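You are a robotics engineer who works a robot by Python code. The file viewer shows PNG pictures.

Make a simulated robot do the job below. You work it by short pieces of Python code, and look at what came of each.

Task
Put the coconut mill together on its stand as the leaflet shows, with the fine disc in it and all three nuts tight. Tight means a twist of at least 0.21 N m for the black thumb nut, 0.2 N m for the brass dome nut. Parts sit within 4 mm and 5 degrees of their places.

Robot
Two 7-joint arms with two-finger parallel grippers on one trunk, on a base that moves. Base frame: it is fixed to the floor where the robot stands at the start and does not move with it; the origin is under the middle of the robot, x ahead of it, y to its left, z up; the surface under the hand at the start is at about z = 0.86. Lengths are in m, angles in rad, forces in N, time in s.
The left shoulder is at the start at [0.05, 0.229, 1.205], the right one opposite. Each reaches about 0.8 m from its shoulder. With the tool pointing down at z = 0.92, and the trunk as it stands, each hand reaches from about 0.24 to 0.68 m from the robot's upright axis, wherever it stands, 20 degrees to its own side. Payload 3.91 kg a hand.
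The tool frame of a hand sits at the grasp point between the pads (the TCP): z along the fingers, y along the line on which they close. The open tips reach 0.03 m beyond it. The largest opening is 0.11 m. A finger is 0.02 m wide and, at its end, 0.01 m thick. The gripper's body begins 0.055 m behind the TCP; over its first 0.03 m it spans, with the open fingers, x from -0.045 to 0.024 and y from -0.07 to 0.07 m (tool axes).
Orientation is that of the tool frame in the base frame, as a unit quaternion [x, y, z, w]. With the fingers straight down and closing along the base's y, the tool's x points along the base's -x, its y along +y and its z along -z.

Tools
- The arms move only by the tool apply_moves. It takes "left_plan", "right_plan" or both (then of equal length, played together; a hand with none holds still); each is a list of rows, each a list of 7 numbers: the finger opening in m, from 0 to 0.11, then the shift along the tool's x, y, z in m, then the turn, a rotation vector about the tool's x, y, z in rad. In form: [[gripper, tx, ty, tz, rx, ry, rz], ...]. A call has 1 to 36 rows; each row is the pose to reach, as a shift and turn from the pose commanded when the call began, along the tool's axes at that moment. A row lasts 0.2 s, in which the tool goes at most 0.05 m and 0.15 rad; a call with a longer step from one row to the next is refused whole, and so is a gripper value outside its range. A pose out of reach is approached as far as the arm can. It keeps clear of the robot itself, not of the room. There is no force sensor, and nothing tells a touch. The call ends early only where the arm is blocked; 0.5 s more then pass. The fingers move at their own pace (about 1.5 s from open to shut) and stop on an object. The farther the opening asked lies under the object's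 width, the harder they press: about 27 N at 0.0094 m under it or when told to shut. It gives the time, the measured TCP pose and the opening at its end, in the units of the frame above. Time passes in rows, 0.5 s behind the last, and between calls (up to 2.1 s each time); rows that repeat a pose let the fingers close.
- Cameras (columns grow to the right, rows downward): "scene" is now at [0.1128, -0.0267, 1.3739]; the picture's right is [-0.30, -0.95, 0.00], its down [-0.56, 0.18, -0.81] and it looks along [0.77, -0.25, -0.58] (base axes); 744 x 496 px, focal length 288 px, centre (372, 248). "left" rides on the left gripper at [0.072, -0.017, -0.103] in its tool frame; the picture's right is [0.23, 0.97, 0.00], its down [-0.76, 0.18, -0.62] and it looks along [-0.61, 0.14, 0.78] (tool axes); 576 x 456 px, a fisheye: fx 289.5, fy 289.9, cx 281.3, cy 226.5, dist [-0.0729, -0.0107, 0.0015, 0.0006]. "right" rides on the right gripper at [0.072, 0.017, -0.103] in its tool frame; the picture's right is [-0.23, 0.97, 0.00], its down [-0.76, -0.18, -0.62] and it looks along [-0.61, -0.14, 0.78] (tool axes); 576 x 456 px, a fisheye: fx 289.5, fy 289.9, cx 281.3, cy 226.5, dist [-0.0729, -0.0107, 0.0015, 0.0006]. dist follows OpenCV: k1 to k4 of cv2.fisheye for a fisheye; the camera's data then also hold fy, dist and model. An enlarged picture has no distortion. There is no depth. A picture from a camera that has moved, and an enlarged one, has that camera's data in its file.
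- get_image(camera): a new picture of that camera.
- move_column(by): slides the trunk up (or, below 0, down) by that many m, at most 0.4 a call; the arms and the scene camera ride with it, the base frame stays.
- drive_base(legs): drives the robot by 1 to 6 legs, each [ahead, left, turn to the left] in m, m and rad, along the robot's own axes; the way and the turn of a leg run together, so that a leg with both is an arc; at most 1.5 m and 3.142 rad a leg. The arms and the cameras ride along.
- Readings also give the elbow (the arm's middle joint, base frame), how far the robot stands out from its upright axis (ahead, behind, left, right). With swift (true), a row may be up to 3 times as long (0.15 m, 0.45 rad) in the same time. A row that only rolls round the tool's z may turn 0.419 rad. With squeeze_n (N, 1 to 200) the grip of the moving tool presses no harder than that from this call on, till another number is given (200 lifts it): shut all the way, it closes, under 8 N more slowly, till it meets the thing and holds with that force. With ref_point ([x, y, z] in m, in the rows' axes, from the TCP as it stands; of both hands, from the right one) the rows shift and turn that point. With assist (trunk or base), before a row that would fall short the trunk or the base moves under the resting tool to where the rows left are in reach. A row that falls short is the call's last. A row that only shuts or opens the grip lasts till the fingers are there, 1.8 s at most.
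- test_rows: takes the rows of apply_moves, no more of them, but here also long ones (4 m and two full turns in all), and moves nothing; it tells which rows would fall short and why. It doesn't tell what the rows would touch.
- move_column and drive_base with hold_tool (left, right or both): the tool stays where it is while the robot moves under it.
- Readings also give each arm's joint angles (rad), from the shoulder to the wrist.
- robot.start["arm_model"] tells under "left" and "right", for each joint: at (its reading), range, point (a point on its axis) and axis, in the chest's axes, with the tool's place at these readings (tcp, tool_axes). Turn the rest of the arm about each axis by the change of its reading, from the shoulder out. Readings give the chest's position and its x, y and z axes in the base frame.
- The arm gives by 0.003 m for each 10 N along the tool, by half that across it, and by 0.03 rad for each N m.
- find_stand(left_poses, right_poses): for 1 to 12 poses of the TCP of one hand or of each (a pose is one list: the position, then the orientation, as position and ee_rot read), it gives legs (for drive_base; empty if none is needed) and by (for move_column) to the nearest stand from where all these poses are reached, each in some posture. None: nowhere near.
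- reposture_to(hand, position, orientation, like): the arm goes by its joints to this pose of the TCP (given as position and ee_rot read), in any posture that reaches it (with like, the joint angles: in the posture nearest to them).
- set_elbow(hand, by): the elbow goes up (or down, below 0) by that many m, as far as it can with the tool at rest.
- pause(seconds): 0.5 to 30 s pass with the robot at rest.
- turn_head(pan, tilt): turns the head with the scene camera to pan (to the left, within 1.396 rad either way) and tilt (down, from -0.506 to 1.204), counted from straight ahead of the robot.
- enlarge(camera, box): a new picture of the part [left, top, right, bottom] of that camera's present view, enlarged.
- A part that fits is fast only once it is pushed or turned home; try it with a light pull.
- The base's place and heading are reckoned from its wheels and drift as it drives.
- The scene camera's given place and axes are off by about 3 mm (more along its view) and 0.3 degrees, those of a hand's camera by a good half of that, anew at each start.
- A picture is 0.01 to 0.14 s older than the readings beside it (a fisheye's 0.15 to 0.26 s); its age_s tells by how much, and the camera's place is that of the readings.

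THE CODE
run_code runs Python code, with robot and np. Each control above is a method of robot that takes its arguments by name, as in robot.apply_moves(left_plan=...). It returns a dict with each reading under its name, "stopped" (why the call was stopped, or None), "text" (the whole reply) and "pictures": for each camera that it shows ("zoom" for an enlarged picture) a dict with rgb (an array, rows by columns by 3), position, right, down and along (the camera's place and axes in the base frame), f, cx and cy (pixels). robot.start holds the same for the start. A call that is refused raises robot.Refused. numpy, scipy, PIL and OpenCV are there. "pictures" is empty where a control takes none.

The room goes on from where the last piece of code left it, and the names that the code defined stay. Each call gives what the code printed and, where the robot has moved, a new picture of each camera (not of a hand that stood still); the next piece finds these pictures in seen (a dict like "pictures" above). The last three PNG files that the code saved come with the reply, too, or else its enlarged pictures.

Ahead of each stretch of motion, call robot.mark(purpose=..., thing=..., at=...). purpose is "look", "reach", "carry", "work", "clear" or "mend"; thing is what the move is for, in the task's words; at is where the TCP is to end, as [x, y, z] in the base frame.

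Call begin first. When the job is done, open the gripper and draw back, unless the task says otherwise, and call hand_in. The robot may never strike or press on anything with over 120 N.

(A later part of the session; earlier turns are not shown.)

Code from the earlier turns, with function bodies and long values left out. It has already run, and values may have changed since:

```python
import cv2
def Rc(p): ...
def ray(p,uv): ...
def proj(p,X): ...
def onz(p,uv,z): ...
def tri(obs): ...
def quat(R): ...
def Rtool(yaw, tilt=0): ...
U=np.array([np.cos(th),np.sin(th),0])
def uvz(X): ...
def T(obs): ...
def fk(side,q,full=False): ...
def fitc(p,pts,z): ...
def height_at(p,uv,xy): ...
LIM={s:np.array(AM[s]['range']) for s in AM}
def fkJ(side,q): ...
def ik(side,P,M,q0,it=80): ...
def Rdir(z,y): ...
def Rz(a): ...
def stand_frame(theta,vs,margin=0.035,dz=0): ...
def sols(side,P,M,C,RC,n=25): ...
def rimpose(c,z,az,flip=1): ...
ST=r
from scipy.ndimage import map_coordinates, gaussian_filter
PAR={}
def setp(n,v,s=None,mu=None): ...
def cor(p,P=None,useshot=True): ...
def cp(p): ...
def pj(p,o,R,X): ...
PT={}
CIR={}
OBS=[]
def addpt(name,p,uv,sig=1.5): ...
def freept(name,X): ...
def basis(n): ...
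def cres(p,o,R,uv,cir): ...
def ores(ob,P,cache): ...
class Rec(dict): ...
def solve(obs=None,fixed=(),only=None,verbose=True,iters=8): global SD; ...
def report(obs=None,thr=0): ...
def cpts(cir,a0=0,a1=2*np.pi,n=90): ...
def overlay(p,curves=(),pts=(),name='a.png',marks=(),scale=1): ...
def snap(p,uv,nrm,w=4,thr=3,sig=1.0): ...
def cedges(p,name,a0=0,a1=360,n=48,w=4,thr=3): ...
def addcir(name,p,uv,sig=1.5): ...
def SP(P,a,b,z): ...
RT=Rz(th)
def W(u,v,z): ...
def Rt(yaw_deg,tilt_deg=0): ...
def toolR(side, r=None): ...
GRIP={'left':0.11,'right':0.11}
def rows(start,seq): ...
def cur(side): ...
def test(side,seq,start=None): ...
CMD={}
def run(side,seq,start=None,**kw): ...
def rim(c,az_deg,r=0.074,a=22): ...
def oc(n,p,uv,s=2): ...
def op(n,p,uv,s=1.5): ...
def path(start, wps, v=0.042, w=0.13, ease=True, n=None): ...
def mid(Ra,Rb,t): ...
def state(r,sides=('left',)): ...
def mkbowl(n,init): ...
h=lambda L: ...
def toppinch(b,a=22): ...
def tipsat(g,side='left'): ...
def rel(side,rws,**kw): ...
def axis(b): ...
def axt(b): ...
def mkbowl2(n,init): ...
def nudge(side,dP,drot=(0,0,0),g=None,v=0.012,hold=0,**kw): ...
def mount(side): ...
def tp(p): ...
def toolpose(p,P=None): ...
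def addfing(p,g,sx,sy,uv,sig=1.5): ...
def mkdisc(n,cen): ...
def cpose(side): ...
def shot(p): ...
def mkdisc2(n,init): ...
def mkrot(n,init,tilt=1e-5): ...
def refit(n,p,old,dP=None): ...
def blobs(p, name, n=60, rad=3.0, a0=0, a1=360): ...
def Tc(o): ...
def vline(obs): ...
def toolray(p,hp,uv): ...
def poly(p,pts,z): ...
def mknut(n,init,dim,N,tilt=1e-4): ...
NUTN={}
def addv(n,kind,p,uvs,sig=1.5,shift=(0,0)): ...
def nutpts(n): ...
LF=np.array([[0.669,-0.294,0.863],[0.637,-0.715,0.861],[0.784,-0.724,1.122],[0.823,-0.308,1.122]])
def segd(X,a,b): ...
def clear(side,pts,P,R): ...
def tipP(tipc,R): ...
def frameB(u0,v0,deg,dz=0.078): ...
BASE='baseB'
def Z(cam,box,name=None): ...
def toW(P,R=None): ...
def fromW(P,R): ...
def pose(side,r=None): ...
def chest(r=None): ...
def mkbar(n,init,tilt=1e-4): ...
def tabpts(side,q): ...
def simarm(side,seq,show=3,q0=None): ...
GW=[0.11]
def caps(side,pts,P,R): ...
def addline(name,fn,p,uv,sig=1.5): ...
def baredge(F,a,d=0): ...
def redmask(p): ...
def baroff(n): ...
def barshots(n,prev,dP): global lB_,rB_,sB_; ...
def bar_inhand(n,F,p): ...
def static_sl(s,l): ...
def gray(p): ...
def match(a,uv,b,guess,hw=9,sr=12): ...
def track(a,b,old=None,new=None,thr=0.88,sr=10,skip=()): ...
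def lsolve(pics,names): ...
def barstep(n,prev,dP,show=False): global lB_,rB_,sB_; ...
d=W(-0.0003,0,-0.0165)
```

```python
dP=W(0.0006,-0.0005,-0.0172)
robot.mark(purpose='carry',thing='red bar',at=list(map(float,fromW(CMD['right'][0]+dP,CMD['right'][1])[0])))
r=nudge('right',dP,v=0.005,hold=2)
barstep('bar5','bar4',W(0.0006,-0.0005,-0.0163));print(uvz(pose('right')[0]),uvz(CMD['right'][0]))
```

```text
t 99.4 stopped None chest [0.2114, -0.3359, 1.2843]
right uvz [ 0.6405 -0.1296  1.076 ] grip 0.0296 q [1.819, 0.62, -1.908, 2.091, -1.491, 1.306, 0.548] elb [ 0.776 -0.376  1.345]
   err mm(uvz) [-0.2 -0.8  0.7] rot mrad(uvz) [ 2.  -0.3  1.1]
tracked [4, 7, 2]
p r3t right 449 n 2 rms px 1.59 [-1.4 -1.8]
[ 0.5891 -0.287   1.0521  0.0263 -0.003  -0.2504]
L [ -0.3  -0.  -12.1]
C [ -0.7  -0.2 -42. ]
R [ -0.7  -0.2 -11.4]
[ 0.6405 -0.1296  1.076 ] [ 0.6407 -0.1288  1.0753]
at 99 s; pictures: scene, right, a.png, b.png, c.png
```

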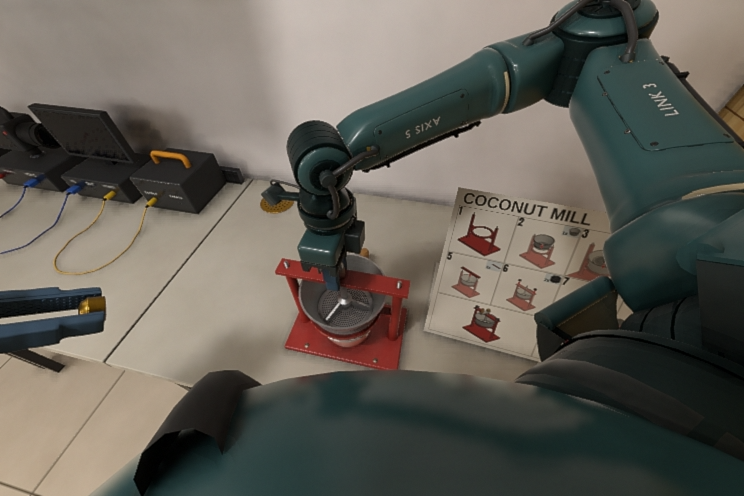

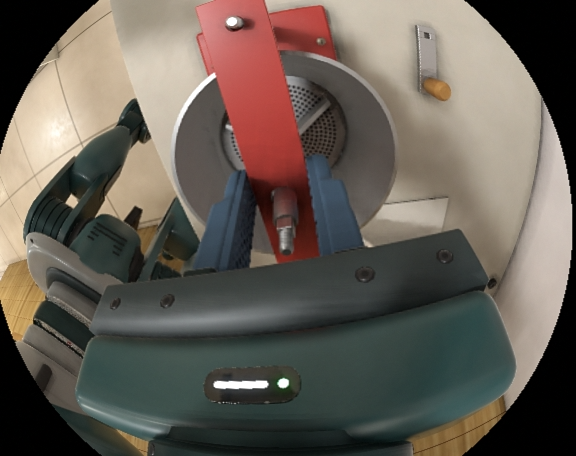

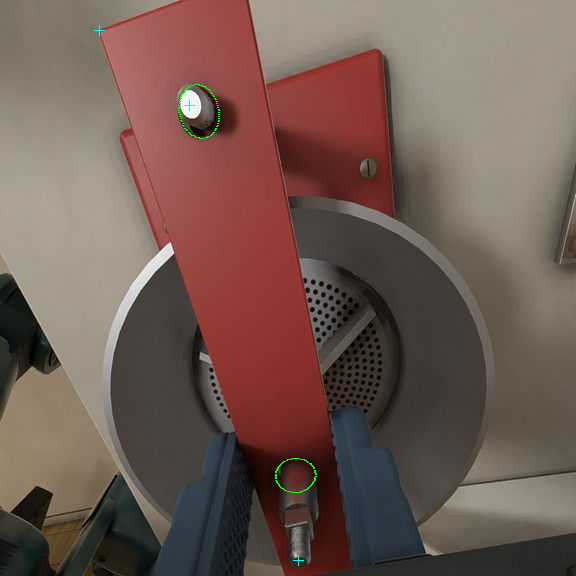

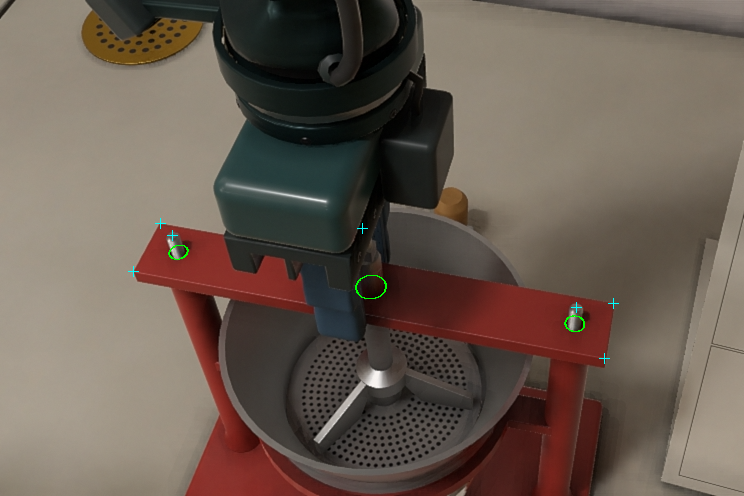

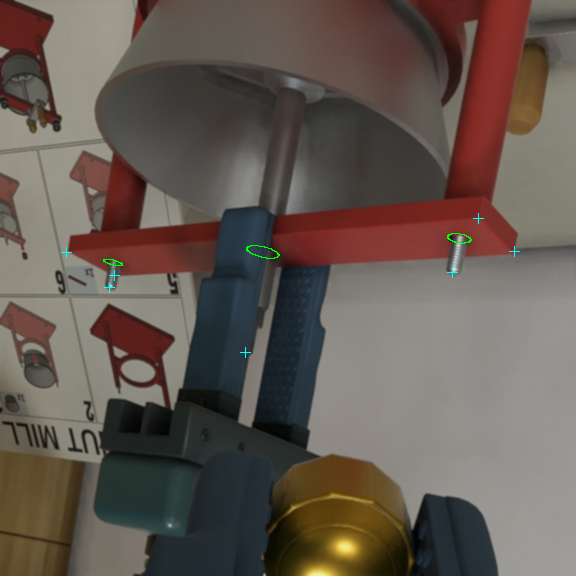

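```python
P0,R0,g0=CMD['right']
N2=PAR['n2'][:3].copy();N1=PAR['n1'][:3].copy()
print(uvz(N2),uvz(N1))
print('LF',np.round(LF,3))
GW[0]=0.045
q=np.array(ST['right_joint angles'])
C,RC=chest()
# direction of J7
qa,_,_=ik('right',RC.T@(P0-C),RC.T@R0@Rz(0.3),q);print((qa-q).round(2),LIM['right'].round(2))
for yaw,tilt in [(-15,12),(-15,5),(-15,0),(-40,10),(-60,10)]:
    Rg=Rt(yaw,tilt);Pg=N2+[0,0,-0.0135]-Rg[:,2]*0.028
    up=P0+[0,0,0.085]
    seq=path((P0,R0,0.045),[(up,R0,0.045),(W(0.80,-0.36,1.215),mid(R0,Rg,0.45),0.045),(W(0.98,-0.555,1.13),Rg,0.045),(Pg+[0,0,0.07],Rg,0.045),(Pg,Rg,0.045)])
    print(yaw,tilt,len(seq));simarm('right',seq,show=4)
```

```text
[ 1.0424 -0.5813  0.8749] [ 0.9754 -0.0149  0.8741]
LF [[ 0.669 -0.294  0.863]
 [ 0.637 -0.715  0.861]
 [ 0.784 -0.724  1.122]
 [ 0.823 -0.308  1.122]]
[ 0.   -0.01 -0.01 -0.01  0.01 -0.01  0.3 ] [[-1.15  2.97]
 [-0.4   2.57]
 [-2.57  2.57]
 [ 0.03  2.51]
 [-2.86  2.86]
 [-2.01  2.01]
 [-3.    3.  ]]
-15 12 26
0 [ 0.641 -0.129  1.098] [ 1.86  0.62 -1.87  2.09 -1.43  1.34  0.53] elb [ 0.77 -0.39  1.35] upper 0.175 f1 0.02 0.269 
4 [ 0.662 -0.162  1.186] [ 2.02  0.75 -1.76  2.1  -1.24  1.55  0.26] elb [ 0.76 -0.44  1.38] f1 0.189 f-1 0.063 0.276 
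8 [ 0.761 -0.308  1.213] [ 2.11  1.28 -1.75  2.14 -1.32  1.82 -0.49] elb [ 0.73 -0.59  1.34] f1 0.066 f-1 0.161 0.26 
12 [ 0.861 -0.434  1.204] [ 2.12  1.58 -1.76  1.92 -1.6   1.9  -1.4 ] elb [ 0.68 -0.65  1.29] f-1 0.056 upper 0.268 0.177 
16 [ 0.96  -0.541  1.149] [ 2.05  1.65 -1.85  1.52 -1.77  1.64 -2.24] elb [ 0.66 -0.67  1.28] cam 0.11 upper 0.268 0.1 
20 [ 1.023 -0.575  1.039] [ 1.84  1.49 -2.08  1.13 -1.56  1.18 -2.54] elb [ 0.7  -0.63  1.29] fore 0.095 upper 0.268 0.045 
24 [ 1.037 -0.58   0.9  ] [ 1.33  1.2  -2.17  0.74 -1.05  0.78 -2.76] elb [ 0.74 -0.57  1.24] fore 0.029 upper 0.253 0.031 
25 [ 1.037 -0.58   0.889] [ 1.28  1.18 -2.15  0.7  -1.    0.77 -2.79] elb [ 0.74 -0.56  1.23] fore 0.021 upper 0.25 0.031 
-15 5 26
0 [ 0.641 -0.129  1.098] [ 1.86  0.62 -1.87  2.09 -1.43  1.34  0.53] elb [ 0.77 -0.39  1.35] upper 0.175 f1 0.02 0.269 
4 [ 0.662 -0.162  1.186] [ 2.01  0.76 -1.75  2.1  -1.24  1.54  0.25] elb [ 0.76 -0.44  1.38] f1 0.189 f-1 0.063 0.276 
8 [ 0.762 -0.308  1.213] [ 2.1   1.3  -1.74  2.12 -1.3   1.81 -0.52] elb [ 0.73 -0.59  1.33] f1 0.066 f-1 0.161 0.256 
12 [ 0.861 -0.435  1.203] [ 2.1   1.58 -1.75  1.86 -1.53  1.91 -1.42] elb [ 0.68 -0.65  1.29] f-1 0.055 upper 0.268 0.171 
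16 [ 0.96  -0.541  1.149] [ 2.02  1.6  -1.84  1.4  -1.67  1.7  -2.29] elb [ 0.68 -0.66  1.28] cam 0.125 upper 0.268 0.091 
20 [ 1.025 -0.575  1.039] [ 1.75  1.39 -2.04  0.94 -1.41  1.28 -2.66] elb [ 0.72 -0.61  1.29] fore 0.102 upper 0.267 0.033 
24 [ 1.04  -0.581  0.901] [ 1.16  1.06 -2.    0.38 -0.9   1.03 -2.98] elb [ 0.75 -0.53  1.21] fore 0.016 upper 0.233 0.018 
25 [ 1.04  -0.581  0.889] [ 0.93  1.01 -1.19  0.29 -1.51  1.12 -2.98] elb [ 0.75 -0.53  1.18] fore -0.008 upper 0.223 0.019 
-15 0 26
0 [ 0.641 -0.129  1.098] [ 1.86  0.62 -1.87  2.09 -1.43  1.34  0.53] elb [ 0.77 -0.39  1.35] upper 0.175 f1 0.02 0.269 
4 [ 0.662 -0.162  1.186] [ 2.01  0.77 -1.75  2.1  -1.23  1.53  0.25] elb [ 0.76 -0.44  1.38] f1 0.189 f-1 0.063 0.276 
8 [ 0.762 -0.309  1.213] [ 2.09  1.31 -1.73  2.11 -1.28  1.8  -0.53] elb [ 0.72 -0.6   1.33] f1 0.066 f-1 0.161 0.254 
12 [ 0.861 -0.435  1.203] [ 2.09  1.57 -1.74  1.82 -1.48  1.91 -1.44] elb [ 0.68 -0.65  1.29] f-1 0.055 upper 0.268 0.167 
16 [ 0.96  -0.541  1.149] [ 2.    1.56 -1.83  1.32 -1.61  1.74 -2.33] elb [ 0.68 -0.65  1.29] cam 0.135 upper 0.268 0.085 
20 [ 1.027 -0.576  1.039] [ 1.67  1.31 -2.    0.78 -1.32  1.36 -2.76] elb [ 0.73 -0.59  1.29] fore 0.104 upper 0.265 0.023 
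23 [ 1.042 -0.581  0.925] [ 1.02  1.04 -1.18  0.3  -1.57  1.28 -2.98] elb [ 0.75 -0.53  1.2 ] fore 0.016 upper 0.229 0.014 ERR 0.007
24 [ 1.042 -0.581  0.901] [ 0.96  1.01 -1.14  0.29 -1.57  1.23 -2.98] elb [ 0.75 -0.52  1.19] fore 0.001 upper 0.224 0.02 ERR 0.013
25 [ 1.042 -0.581  0.889] [ 0.94  1.   -1.13  0.28 -1.57  1.2  -2.98] elb [ 0.75 -0.52  1.18] fore -0.005 upper 0.222 0.022 ERR 0.016
-40 10 26
0 [ 0.641 -0.129  1.098] [ 1.86  0.62 -1.87  2.09 -1.43  1.34  0.53] elb [ 0.77 -0.39  1.35] upper 0.175 f1 0.02 0.269 
4 [ 0.662 -0.162  1.186] [ 2.02  0.75 -1.76  2.09 -1.23  1.54  0.31] elb [ 0.76 -0.44  1.38] f1 0.187 f-1 0.063 0.276 
8 [ 0.762 -0.308  1.213] [ 2.12  1.28 -1.76  2.12 -1.3   1.82 -0.35] elb [ 0.73 -0.59  1.34] f1 0.065 f-1 0.158 0.254 
12 [ 0.861 -0.435  1.203] [ 2.13  1.56 -1.78  1.88 -1.57  1.93 -1.13] elb [ 0.68 -0.65  1.29] f-1 0.053 upper 0.268 0.163 
16 [ 0.96  -0.541  1.149] [ 2.05  1.6  -1.87  1.46 -1.76  1.7  -1.85] elb [ 0.68 -0.66  1.28] body 0.123 upper 0.268 0.077 
20 [ 1.024 -0.574  1.039] [ 1.8   1.42 -2.07  1.06 -1.56  1.26 -2.11] elb [ 0.71 -0.62  1.29] fore 0.1 upper 0.268 0.017 
24 [ 1.039 -0.578  0.9  ] [ 1.27  1.13 -2.1   0.62 -1.09  0.9  -2.33] elb [ 0.75 -0.55  1.23] fore 0.027 upper 0.245 0.002 
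25 [ 1.039 -0.578  0.889] [ 1.22  1.1  -2.08  0.57 -1.05  0.89 -2.36] elb [ 0.75 -0.54  1.22] fore 0.018 upper 0.24 0.002 
-60 10 26
0 [ 0.641 -0.129  1.098] [ 1.86  0.62 -1.87  2.09 -1.43  1.34  0.53] elb [ 0.77 -0.39  1.35] upper 0.175 f1 0.02 0.269 
4 [ 0.662 -0.162  1.186] [ 2.02  0.75 -1.76  2.09 -1.23  1.54  0.35] elb [ 0.76 -0.44  1.39] f1 0.186 f-1 0.062 0.277 
8 [ 0.762 -0.308  1.213] [ 2.12  1.27 -1.78  2.11 -1.29  1.82 -0.23] elb [ 0.73 -0.59  1.34] f1 0.064 f-1 0.156 0.251 
12 [ 0.861 -0.435  1.203] [ 2.14  1.54 -1.8   1.86 -1.55  1.95 -0.91] elb [ 0.69 -0.65  1.3 ] f-1 0.052 upper 0.268 0.156 
16 [ 0.96  -0.541  1.149] [ 2.05  1.57 -1.89  1.43 -1.76  1.74 -1.53] elb [ 0.68 -0.65  1.29] body 0.117 upper 0.268 0.062 
20 [ 1.025 -0.573  1.039] [ 1.77  1.37 -2.07  1.   -1.55  1.3  -1.77] elb [ 0.72 -0.61  1.29] fore 0.103 upper 0.267 -0.0 
24 [ 1.04  -0.577  0.9  ] [ 1.23  1.07 -2.05  0.51 -1.1   0.99 -2.  ] elb [ 0.75 -0.53  1.22] fore 0.022 upper 0.236 -0.015 
25 [ 1.04  -0.577  0.889] [ 1.18  1.03 -2.03  0.44 -1.06  0.99 -2.04] elb [ 0.75 -0.52  1.21] fore 0.012 upper 0.229 -0.015
at 99 s; pictures: none, as the robot has not moved
```

```python
Rg=Rt(-15,15);Pg=N2+[0,0,-0.0135]-Rg[:,2]*0.028
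up=P0+[0,0,0.085]
robot.mark(purpose='clear',thing='red bar',at=list(map(float,fromW(up,R0)[0])))
seq=[(P0,R0,0.045)]+path((P0,R0,0.045),[(up,R0,0.045)],v=0.035)
r=run('right',seq,start=CMD['right'])
st=CMD['right'];pre=Pg+[0,0,0.075]-W(0.01,0,0)
seq=path(st,[(W(0.68,-0.19,1.20),mid(R0,Rg,0.15),0.045),(W(0.80,-0.36,1.215),mid(R0,Rg,0.5),0.045),(W(0.97,-0.55,1.14),Rg,0.045),(pre,Rg,0.045)])
simarm('right',seq,show=4);t=test('right',seq,start=st)
```

```text
t 101.4 stopped None chest [0.2103, -0.3359, 1.2803]
right uvz [ 0.6421 -0.1316  1.1586] grip 0.0446 q [1.979, 0.648, -1.791, 2.07, -1.272, 1.445, 0.489] elb [ 0.768 -0.394  1.379]
   err mm(uvz) [ 1.4 -2.8 -1.7] rot mrad(uvz) [ 3.7 -1.4  2.4]
0 [ 0.65  -0.143  1.173] [ 2.01  0.69 -1.78  2.07 -1.24  1.49  0.41] elb [ 0.76 -0.42  1.38] f1 0.201 f-1 0.048 0.278 
4 [ 0.734 -0.27   1.211] [ 2.11  1.14 -1.76  2.15 -1.28  1.77 -0.29] elb [ 0.74 -0.56  1.35] f1 0.09 f-1 0.132 0.286 
8 [ 0.834 -0.402  1.211] [ 2.15  1.52 -1.76  2.01 -1.54  1.93 -1.2 ] elb [ 0.69 -0.64  1.3 ] f-1 0.054 cam 0.26 0.204 
12 [ 0.944 -0.528  1.163] [ 2.09  1.68 -1.83  1.63 -1.81  1.7  -2.15] elb [ 0.66 -0.67  1.27] cam 0.11 upper 0.266 0.119 
16 [ 1.007 -0.574  1.054] [ 1.93  1.59 -2.06  1.29 -1.71  1.24 -2.45] elb [ 0.68 -0.66  1.28] cam 0.079 upper 0.266 0.065 
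19 [ 1.025 -0.579  0.963] [ 1.69  1.41 -2.24  1.07 -1.44  0.89 -2.52] elb [ 0.71 -0.62  1.28] fore 0.057 upper 0.265 0.047 
20 rows: every row is in reach
at 101 s; pictures: scene, right
```

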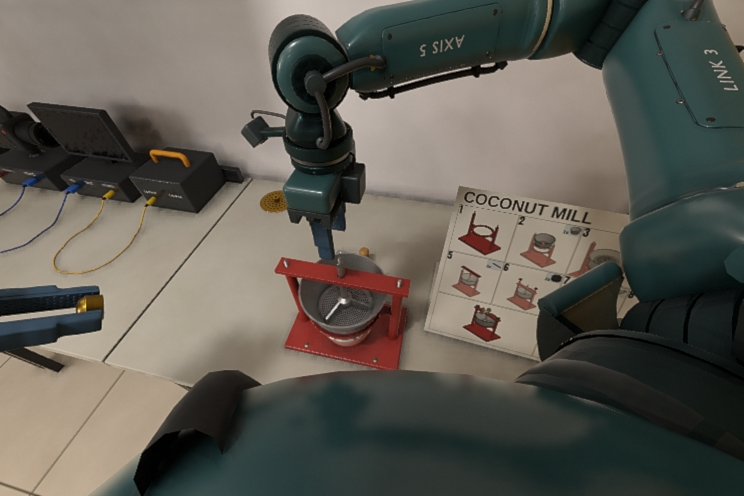

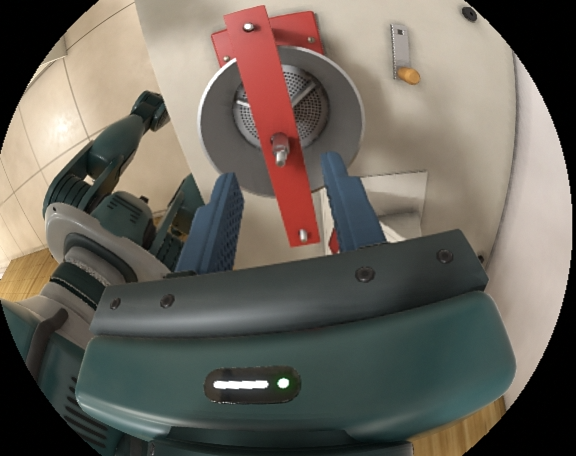

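```python
rM1=Z('right',[200,0,370,260]);rCk1=Z('right',[360,10,450,100]);sM1=Z('scene',[262,215,422,355]);lM1=Z('left',[195,60,345,185]);rN1a=Z('right',[440,0,500,45]);rSq1=Z('right',[255,120,315,180])
F=mkbar('bar6',PAR['bar5'],0.05)
BP=['bar6'+k for k in('FL','FR','BL','BR','FLb','FRb')]+['r3t','studL','studR'];BC=['bar6hL','bar6hC','bar6hR']
overlay(rM1,BC,BP,'a.png',scale=2);overlay(sM1,BC,BP,'b.png',scale=2);overlay(lM1,BC,BP,'c.png',scale=2)
```

```text
at 101 s; pictures: a.png, b.png, c.png
```

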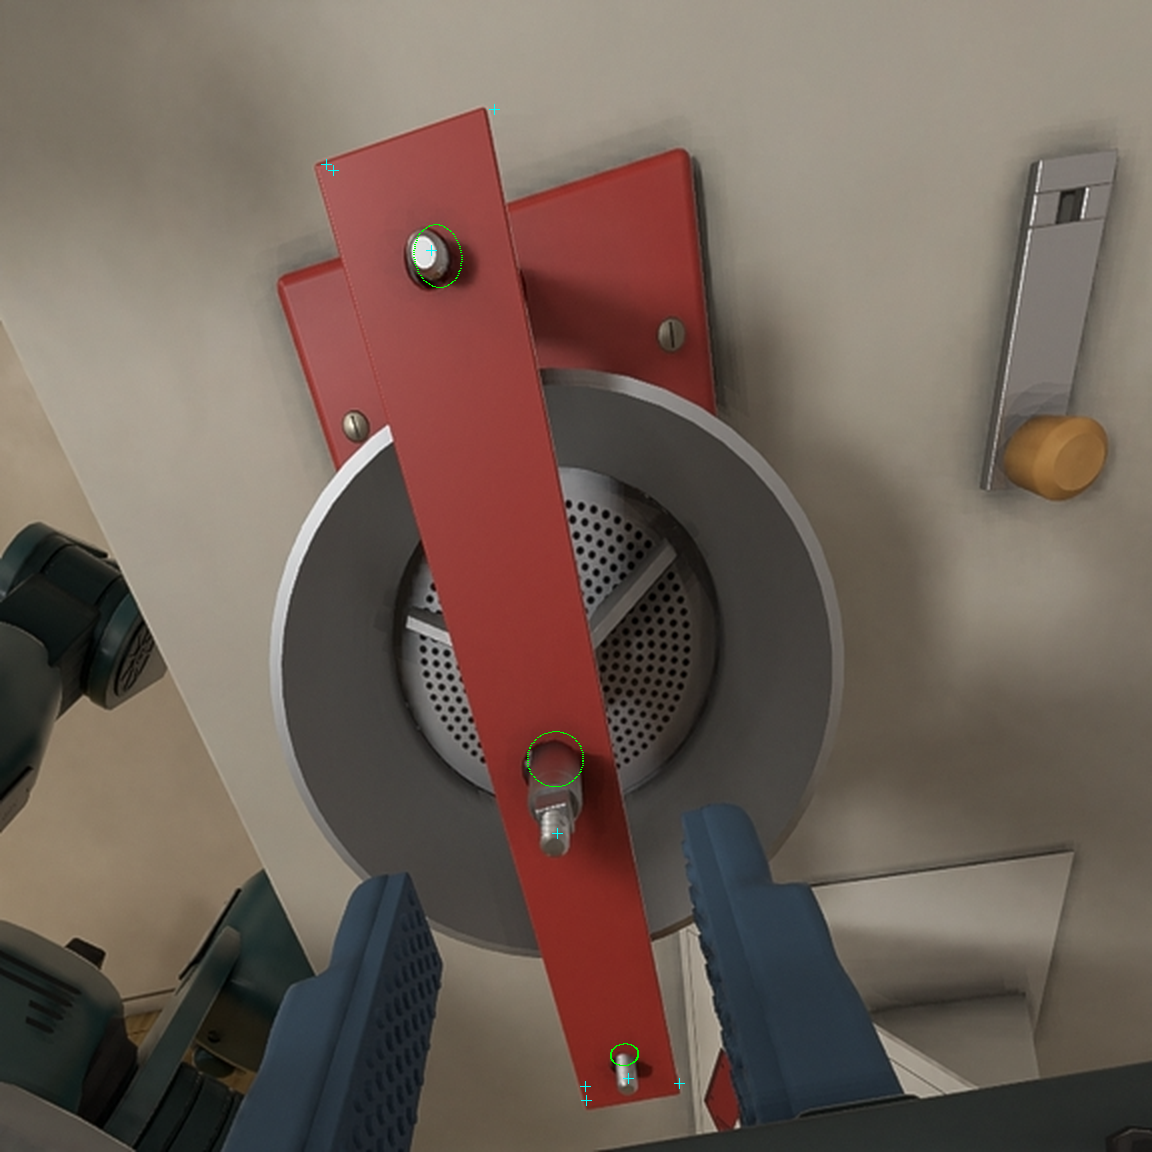

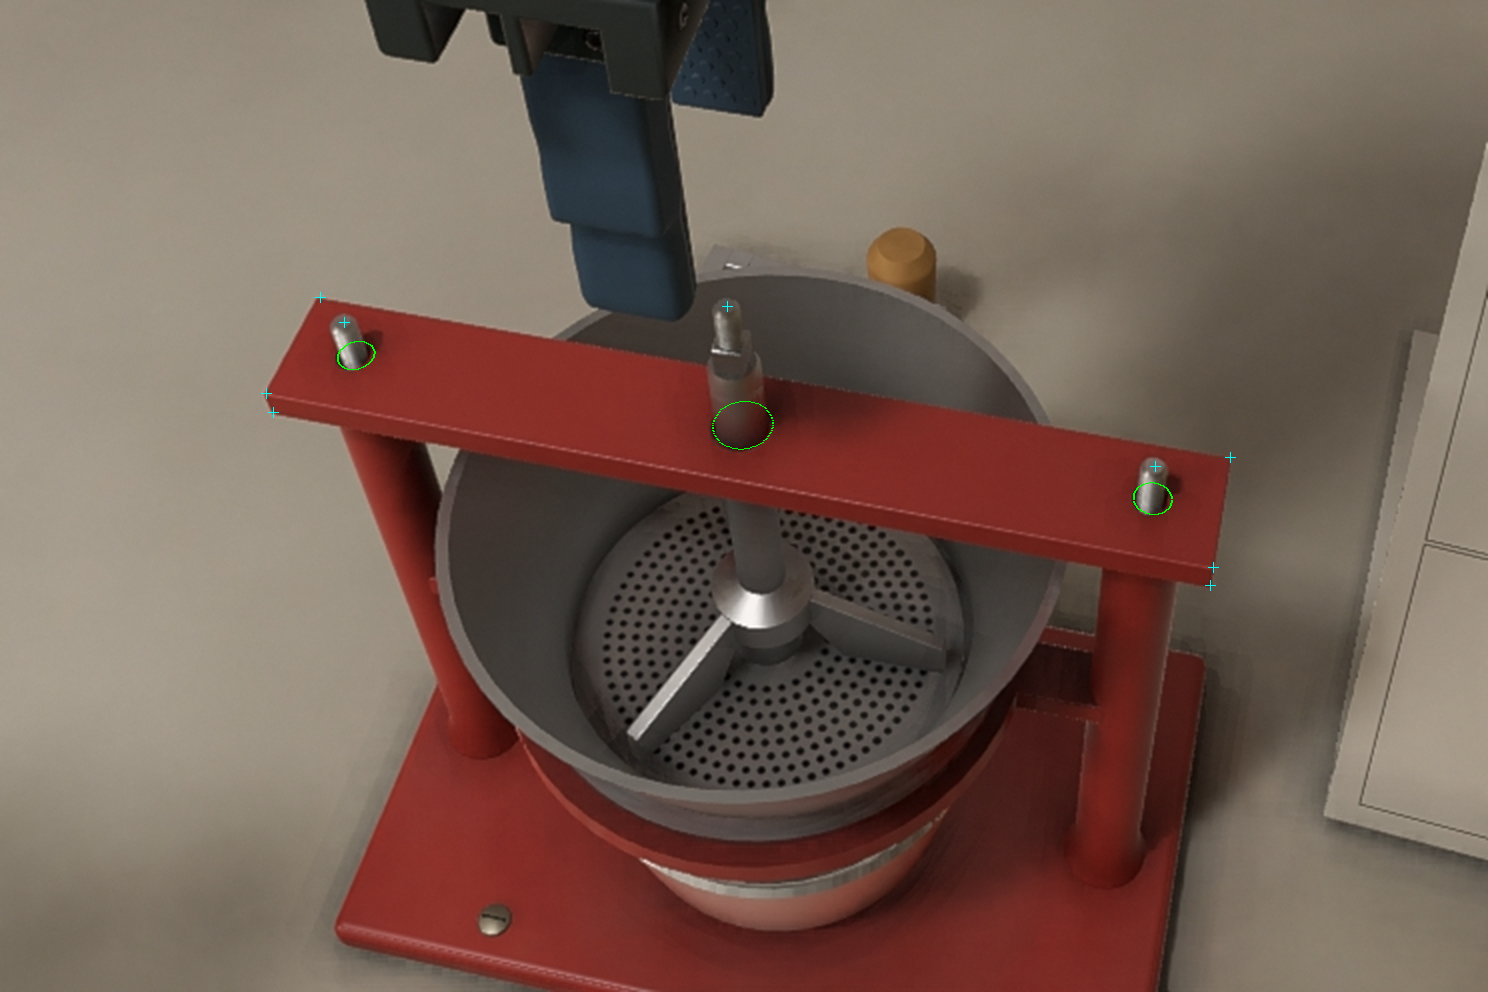

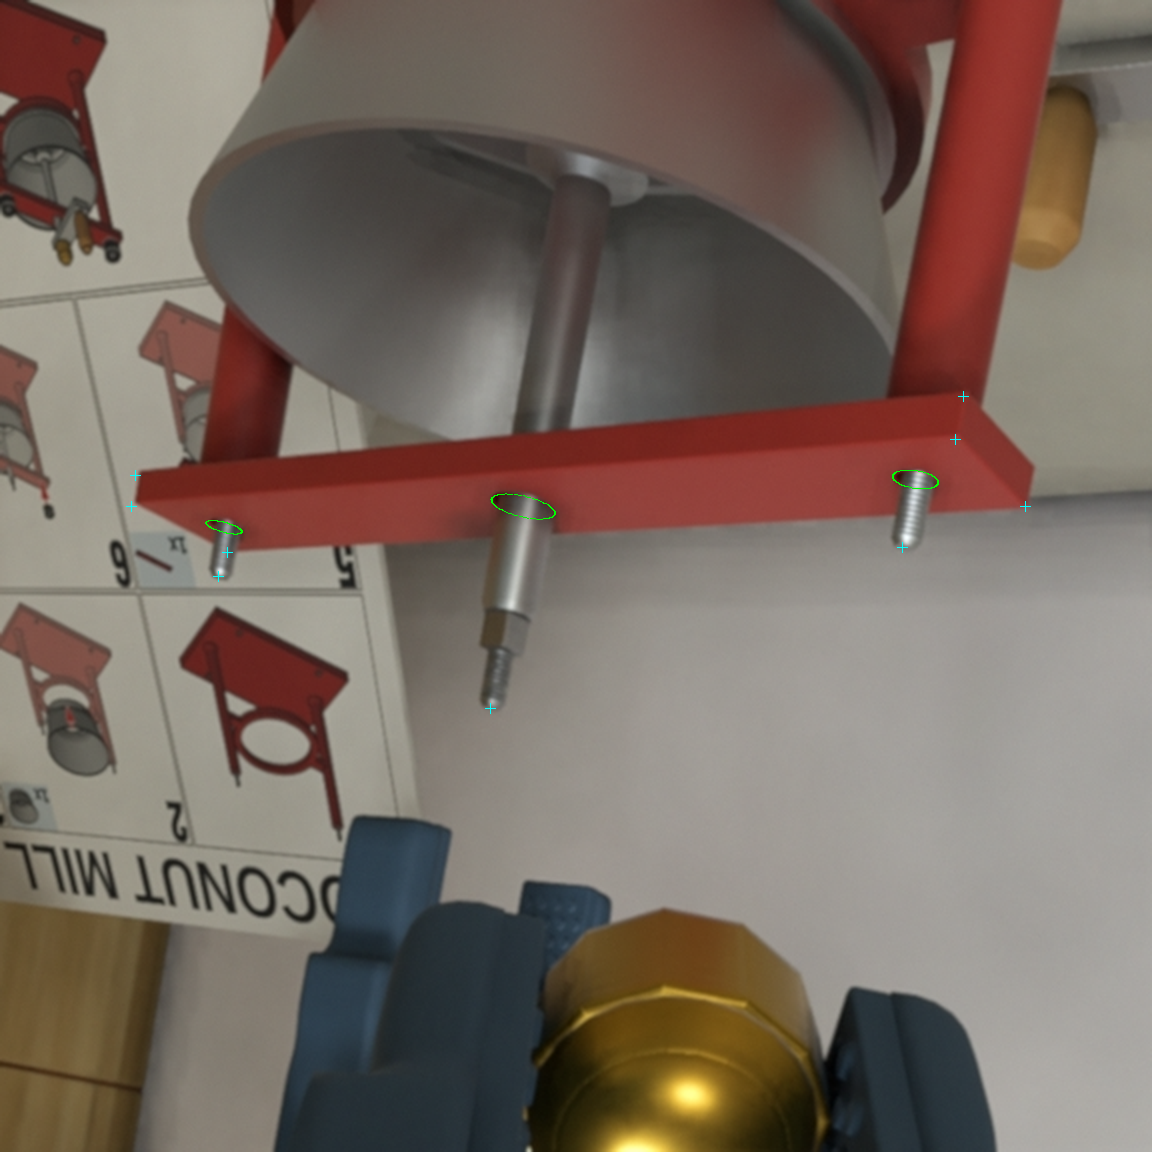

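```python
robot.mark(purpose='reach',thing='black thumb nut',at=list(map(float,fromW(Pg,Rg)[0])))
r=run('right',seq+seq[-1:],start=st)
print(clear('right',*tabpts('right',ST['right_joint angles'])))
q_=cp(seen['right'] if False else robot.get_image(camera='right')['pictures']['right']|{'cam':'right','base':BASE})
c=proj(q_,N2);print(c)
rN2a=Z('right',[c[0]-45,c[1]-45,c[0]+45,c[1]+45]);overlay(rN2a,[],nutpts('n2'),'a.png',scale=2)
```

```text
t 105.9 stopped None chest [0.2117, -0.336, 1.2851]
right uvz [ 1.0253 -0.5808  0.9632] grip 0.0446 q [1.571, 1.419, -2.103, 1.063, -1.457, 0.89, -2.524] elb [ 0.714 -0.608  1.275]
   err mm(uvz) [-0.1 -1.4 -0.2] rot mrad(uvz) [-1.1 -2.4  1. ]
{'leaf': ('fore', np.float64(0.057)), 'mill': ('upper', np.float64(0.267)), 'wall': np.float64(0.045)}
[284.7747 129.1376]
at 106 s; pictures: scene, right, a.png
```

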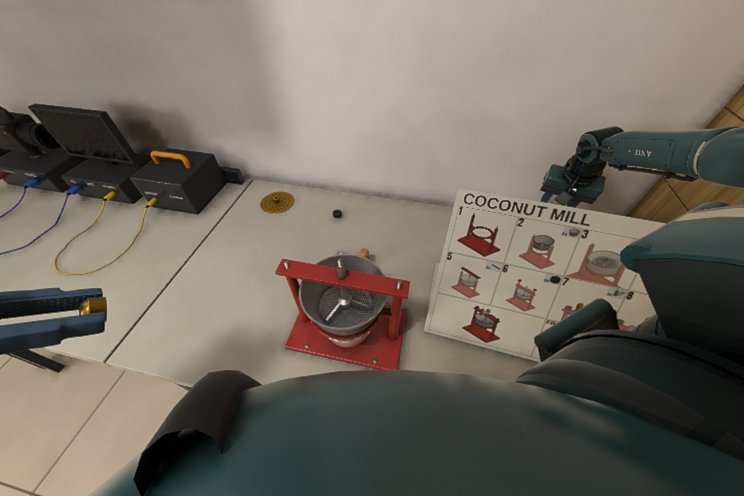

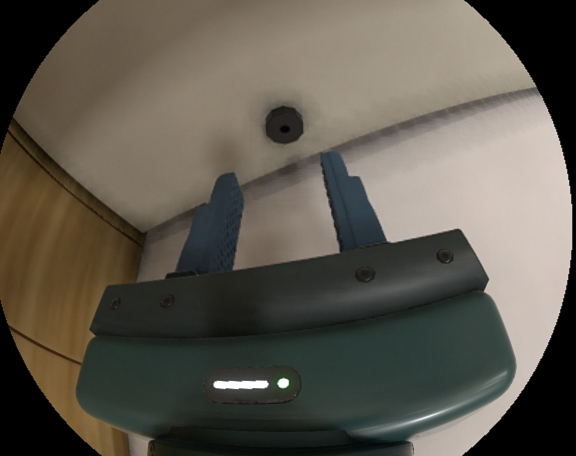

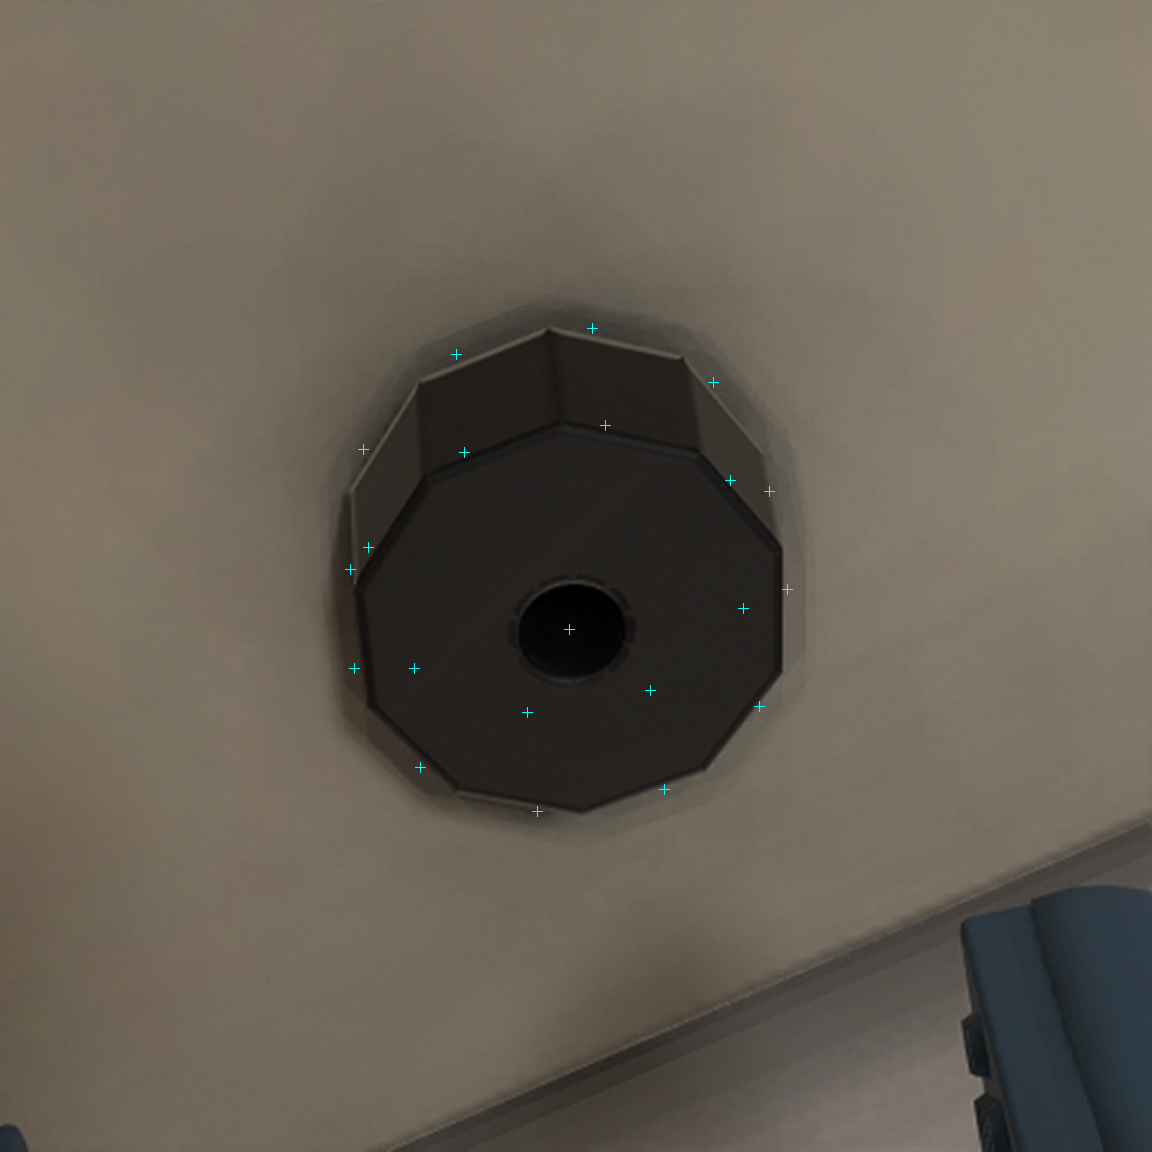

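```python
PAR['n2'][5]+=np.radians(12)
addv('n2','t',rN2a,h([(561,421),(701,452),(783,548),(783,671),(707,769),(583,813),(458,789),(368,706),(355,585),(425,474)]))
addv('n2','b',rN2a,h([(549,328),(683,357),(419,381),(349,494),(762,452)]))
for sx,sy,uv in []: pass
ob=[o for o in OBS if o[2] is rN2a or o[1].startswith('n2')]
solve(ob,only=lambda n:n in('n2',shot(rN2a)));report(ob,0)
print(uvz(PAR['n2'][:3]))
V=np.array([uvz(PT['n2t%d'%k](PAR)) for k in range(10)]);cen=V.mean(0)
az=np.degrees(np.arctan2(*( (V+np.roll(V,1,0))/2-cen)[:,[1,0]].T));print('flat normals',np.sort(az%180).round(1))
print('wall base',[uvz(onz(cp(rN2a),h(u),0.859)).round(3) for u in[(400,1145),(1140,828)]])
print('tool',uvz(toolpose(rN2a)[0]),uvz(pose('right')[0]),uvz(CMD['right'][0]))
overlay(rN2a,[],nutpts('n2'),'a.png',scale=1)
```

```text
cost 10.4
n2 [ 0.8726 -0.8136  0.8754 -0.      0.     -0.0336] +- [0.5 0.7 0.7 0.1 0.1 4.5]
p n2c right 823 n 2 rms px 0.37 [-0.4  0.3]
p n2c left 345 n 2 rms px 0.58 [-0.5 -0.6]
p n2c left 348 n 2 rms px 0.18 [0.2 0.2]
p n2c right 763 n 2 rms px 0.94 [-0.4 -1.3]
p n2t4 right 1547 n 2 rms px 1.03 [-0.4  1.4]
p n2t3 right 1547 n 2 rms px 0.94 [-1.3  0.4]
p n2t2 right 1547 n 2 rms px 0.57 [-0.5  0.7]
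p n2t1 right 1547 n 2 rms px 0.61 [-0.7 -0.5]
p n2t0 right 1547 n 2 rms px 0.85 [-1.2 -0.3]
p n2t9 right 1547 n 2 rms px 0.12 [-0.1 -0.1]
p n2t8 right 1547 n 2 rms px 0.51 [-0.4  0.6]
p n2t7 right 1547 n 2 rms px 0.70 [1.  0.3]
p n2t6 right 1547 n 2 rms px 0.90 [0.3 1.2]
p n2t5 right 1547 n 2 rms px 1.31 [1.  1.6]
p n2b4 right 1547 n 2 rms px 0.66 [-0.1 -0.9]
p n2b3 right 1547 n 2 rms px 0.68 [-0.3 -0.9]
p n2b5 right 1547 n 2 rms px 0.87 [ 0.6 -1.1]
p n2b6 right 1547 n 2 rms px 2.17 [ 1.2 -2.8]
p n2b2 right 1547 n 2 rms px 0.70 [ 0.9 -0.4]
[ 1.0421 -0.5808  0.8754]
flat normals [ 29.9  29.9  65.9  65.9 101.9 101.9 137.9 137.9 173.9 173.9]
Traceback (most recent call last):
  File "code109", line 10, in <module>
    print('wall base',[uvz(onz(cp(rN2a),h(u),0.859)).round(3) for u in[(400,1145),(1140,828)]])
                       ~~~^^^^^^^^^^^^^^^^^^^^^^^^^^
  File "code9", line 4, in uvz
    def uvz(X): return np.array([X@U,X@V,X[2]])
                                     ~^~
ValueError: matmul: Input operand 1 has a mismatch in its core dimension 0, with gufunc signature (n?,k),(k,m?)->(n?,m?) (size 10 is different from 3)
at 106 s; pictures: none, as the robot has not moved
```

```python
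V=RT[:,1].copy();print(U,V,uvz(W(1,2,3)))
def flats(n):
    A=np.array([uvz(PT[n+'t%d'%k](PAR)) for k in range(NUTN[n])]);m=(A+np.roll(A,1,0))/2-A.mean(0)
    return np.unique(np.round(np.degrees(np.arctan2(m[:,1],m[:,0]))%180,1))
print('wall base',[uvz(onz(cp(rN2a),h(u),0.859)).round(3) for u in[(400,1145),(1140,828)]])
print('tool',uvz(toolpose(rN2a)[0]),uvz(pose('right')[0]),uvz(CMD['right'][0]))
N2=PAR['n2'][:3].copy()
st=CMD['right']
for yaw,tilt in [(-24,15),(-20,15),(-24,18),(12,18),(-24,20)]:
    Rg=Rt(yaw,tilt);Pg=N2+[0,0,-0.0115]-Rg[:,2]*0.0285
    seq=path(st,[(Pg,Rg,0.045)],v=0.02);print(yaw,tilt,'tips z',[round((Pg+Rg@[x,0,0.03])[2],4) for x in(-.01,.01)]);simarm('right',seq,show=10)
```

```text
[ 0.9709 -0.2396  0.    ] [0.2396 0.9709 0.    ] [1. 2. 3.]
wall base [array([ 1.088, -0.618,  0.859]), array([ 1.088, -0.556,  0.859])]
tool [ 1.0253 -0.5812  0.9632] [ 1.0253 -0.5808  0.9632] [ 1.0254 -0.5794  0.9634]
-24 15 tips z [np.float64(0.8651), np.float64(0.8599)]
0 [ 1.027 -0.579  0.955] [ 1.55  1.4  -2.11  1.05 -1.44  0.87 -2.51] elb [ 0.71 -0.62  1.27] fore 0.053 upper 0.267 0.045 
5 [ 1.035 -0.578  0.891] [ 1.31  1.21 -2.13  0.81 -1.21  0.73 -2.47] elb [ 0.74 -0.57  1.24] fore 0.023 upper 0.254 0.027 
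-20 15 tips z [np.float64(0.8651), np.float64(0.8599)]
0 [ 1.026 -0.579  0.955] [ 1.55  1.4  -2.11  1.05 -1.44  0.87 -2.52] elb [ 0.71 -0.62  1.27] fore 0.053 upper 0.267 0.045 
5 [ 1.035 -0.578  0.891] [ 1.3   1.22 -2.13  0.81 -1.19  0.72 -2.55] elb [ 0.74 -0.57  1.24] fore 0.022 upper 0.255 0.032 
-24 18 tips z [np.float64(0.8656), np.float64(0.8594)]
0 [ 1.026 -0.579  0.955] [ 1.55  1.41 -2.11  1.06 -1.45  0.86 -2.5 ] elb [ 0.71 -0.62  1.27] fore 0.052 upper 0.267 0.045 
5 [ 1.034 -0.577  0.891] [ 1.34  1.24 -2.17  0.89 -1.32  0.67 -2.35] elb [ 0.74 -0.58  1.25] fore 0.021 upper 0.257 0.033 
12 18 tips z [np.float64(0.8656), np.float64(0.8594)]
0 [ 1.026 -0.58   0.955] [ 1.55  1.41 -2.11  1.06 -1.43  0.85 -2.59] elb [ 0.71 -0.62  1.27] fore 0.052 upper 0.267 0.049 
3 [ 1.032 -0.582  0.906] [ 0.53  1.34 -0.95  0.96 -1.57  0.82 -2.98] elb [ 0.7  -0.62  1.22] fore -0.0 upper 0.262 0.051 ERR 0.008
4 [ 1.033 -0.582  0.896] [ 0.55  1.35 -1.03  1.   -1.57  0.75 -2.98] elb [ 0.7  -0.62  1.22] fore -0.005 upper 0.263 0.053 ERR 0.020
5 [ 1.033 -0.583  0.891] [ 0.57  1.36 -1.08  1.01 -1.57  0.72 -2.98] elb [ 0.7  -0.62  1.22] fore -0.007 upper 0.263 0.054 ERR 0.026
-24 20 tips z [np.float64(0.8659), np.float64(0.8591)]
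0 [ 1.026 -0.579  0.955] [ 1.55  1.41 -2.11  1.06 -1.46  0.86 -2.49] elb [ 0.71 -0.62  1.27] fore 0.052 upper 0.267 0.045 
5 [ 1.033 -0.577  0.891] [ 1.35  1.26 -2.18  0.94 -1.41  0.63 -2.27] elb [ 0.74 -0.58  1.25] fore 0.019 upper 0.258 0.036
at 106 s; pictures: none, as the robot has not moved
```

```python
Rg=Rt(-24,16);Pg=N2+[0,0,-0.0048]-Rg[:,2]*0.025
robot.mark(purpose='reach',thing='black thumb nut',at=list(map(float,fromW(Pg,Rg)[0])))
seq=path(st,[(Pg+[0,0,0.03]-W(0.002,0,0),Rg,0.045,0.022),(Pg,Rg,0.045,0.012)])
r=run('right',seq+seq[-1:]*2,start=st)
print(clear('right',*tabpts('right',ST['right_joint angles'])))
def look(cam,X,hw,hh=None):
    q=robot.get_image(camera=cam)['pictures'][cam];q['cam']=cam;q['base']=BASE;c=proj(cp(q),X);hh=hh or hw
    H_,W_=q['rgb'].shape[:2];c=np.clip(c,[hw,hh],[W_-hw,H_-hh])
    return Z(cam,[c[0]-hw,c[1]-hh,c[0]+hw,c[1]+hh])
rN2b=look('right',N2,70);overlay(rN2b,[],nutpts('n2')+list(tipsat(0.045,'right')),'a.png',scale=2)
```

```text
t 107.6 stopped None chest [0.2118, -0.3361, 1.285]
right uvz [ 1.0367 -0.5785  0.8939] grip 0.0446 q [1.3, 1.223, -2.107, 0.822, -1.262, 0.726, -2.435] elb [ 0.743 -0.564  1.243]
   err mm(uvz) [ 0.9 -0.6 -0.8] rot mrad(uvz) [-6.5  0.3 -0.3]
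{'leaf': ('fore', np.float64(0.023)), 'mill': ('upper', np.float64(0.255)), 'wall': np.float64(0.026)}
at 108 s; pictures: scene, right, a.png
```

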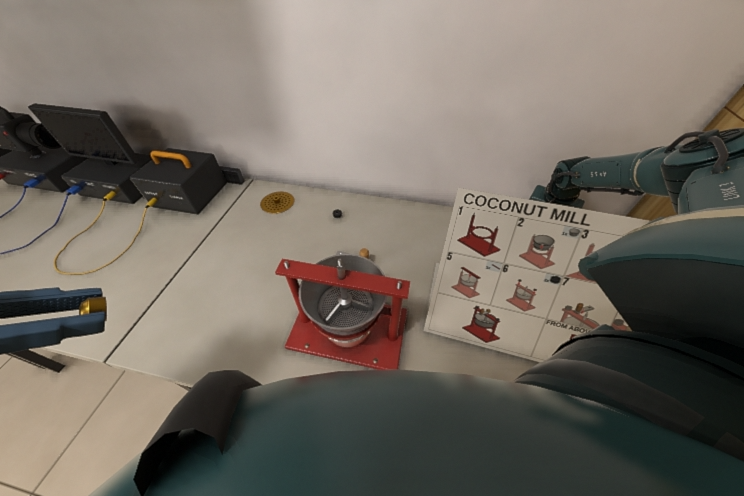

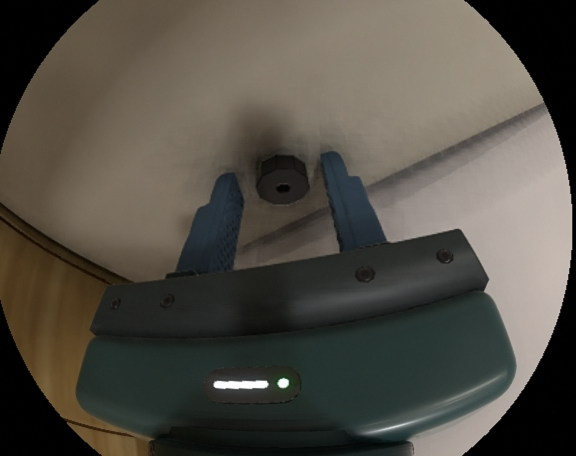

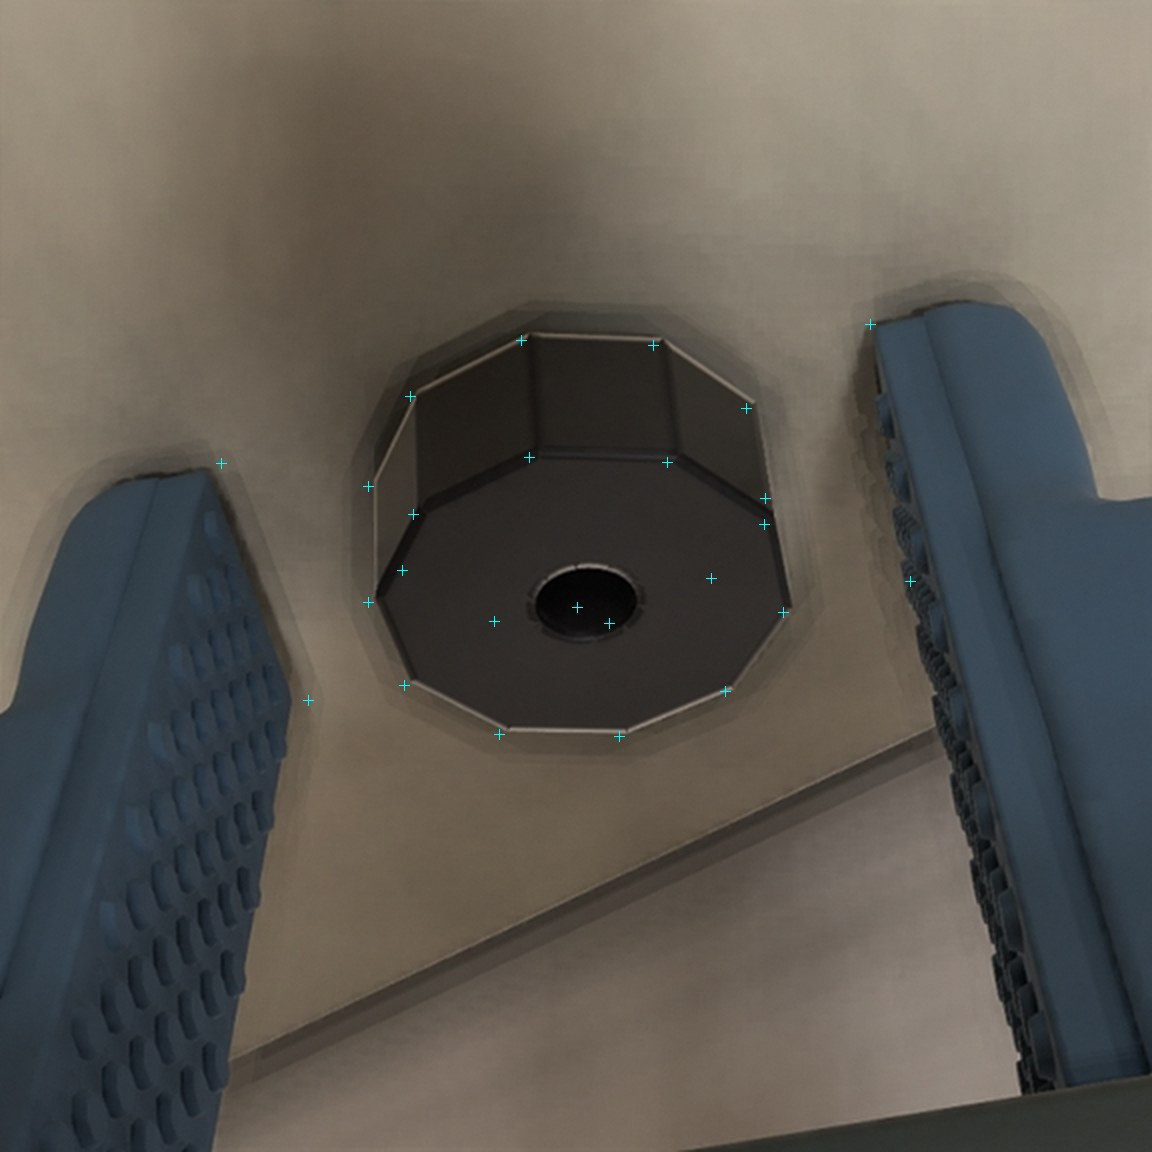

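```python
addv('n2','t',rN2b,h([(537,451),(677,456),(773,515),(791,608),(733,688),(627,733),(507,730),(411,681),(376,597),(419,508)]),shift=(4,-2))
addv('n2','b',rN2b,h([(529,334),(662,339),(755,402),(417,391),(375,482)]),shift=(4,-2))
addfing(rN2b,0.0446,1,-1,h((208,468)));addfing(rN2b,0.0446,1,1,h((874,325)));addfing(rN2b,0.0446,-1,-1,h((292,698)))
r=rel('right',[[0.019,0,0,0,0,0,0]]*2)
rN2c=look('right',N2,70);overlay(rN2c,[],nutpts('n2'),'a.png',scale=2)
```

```text
t 108.6 stopped None chest [0.2118, -0.3361, 1.285]
right uvz [ 1.0367 -0.5785  0.8939] grip 0.0266 q [1.3, 1.223, -2.107, 0.822, -1.262, 0.726, -2.435] elb [ 0.743 -0.564  1.243]
   err mm(uvz) [ 0.9 -0.6 -0.8] rot mrad(uvz) [-6.5  0.3 -0.3]
at 109 s; pictures: scene, right, a.png
```

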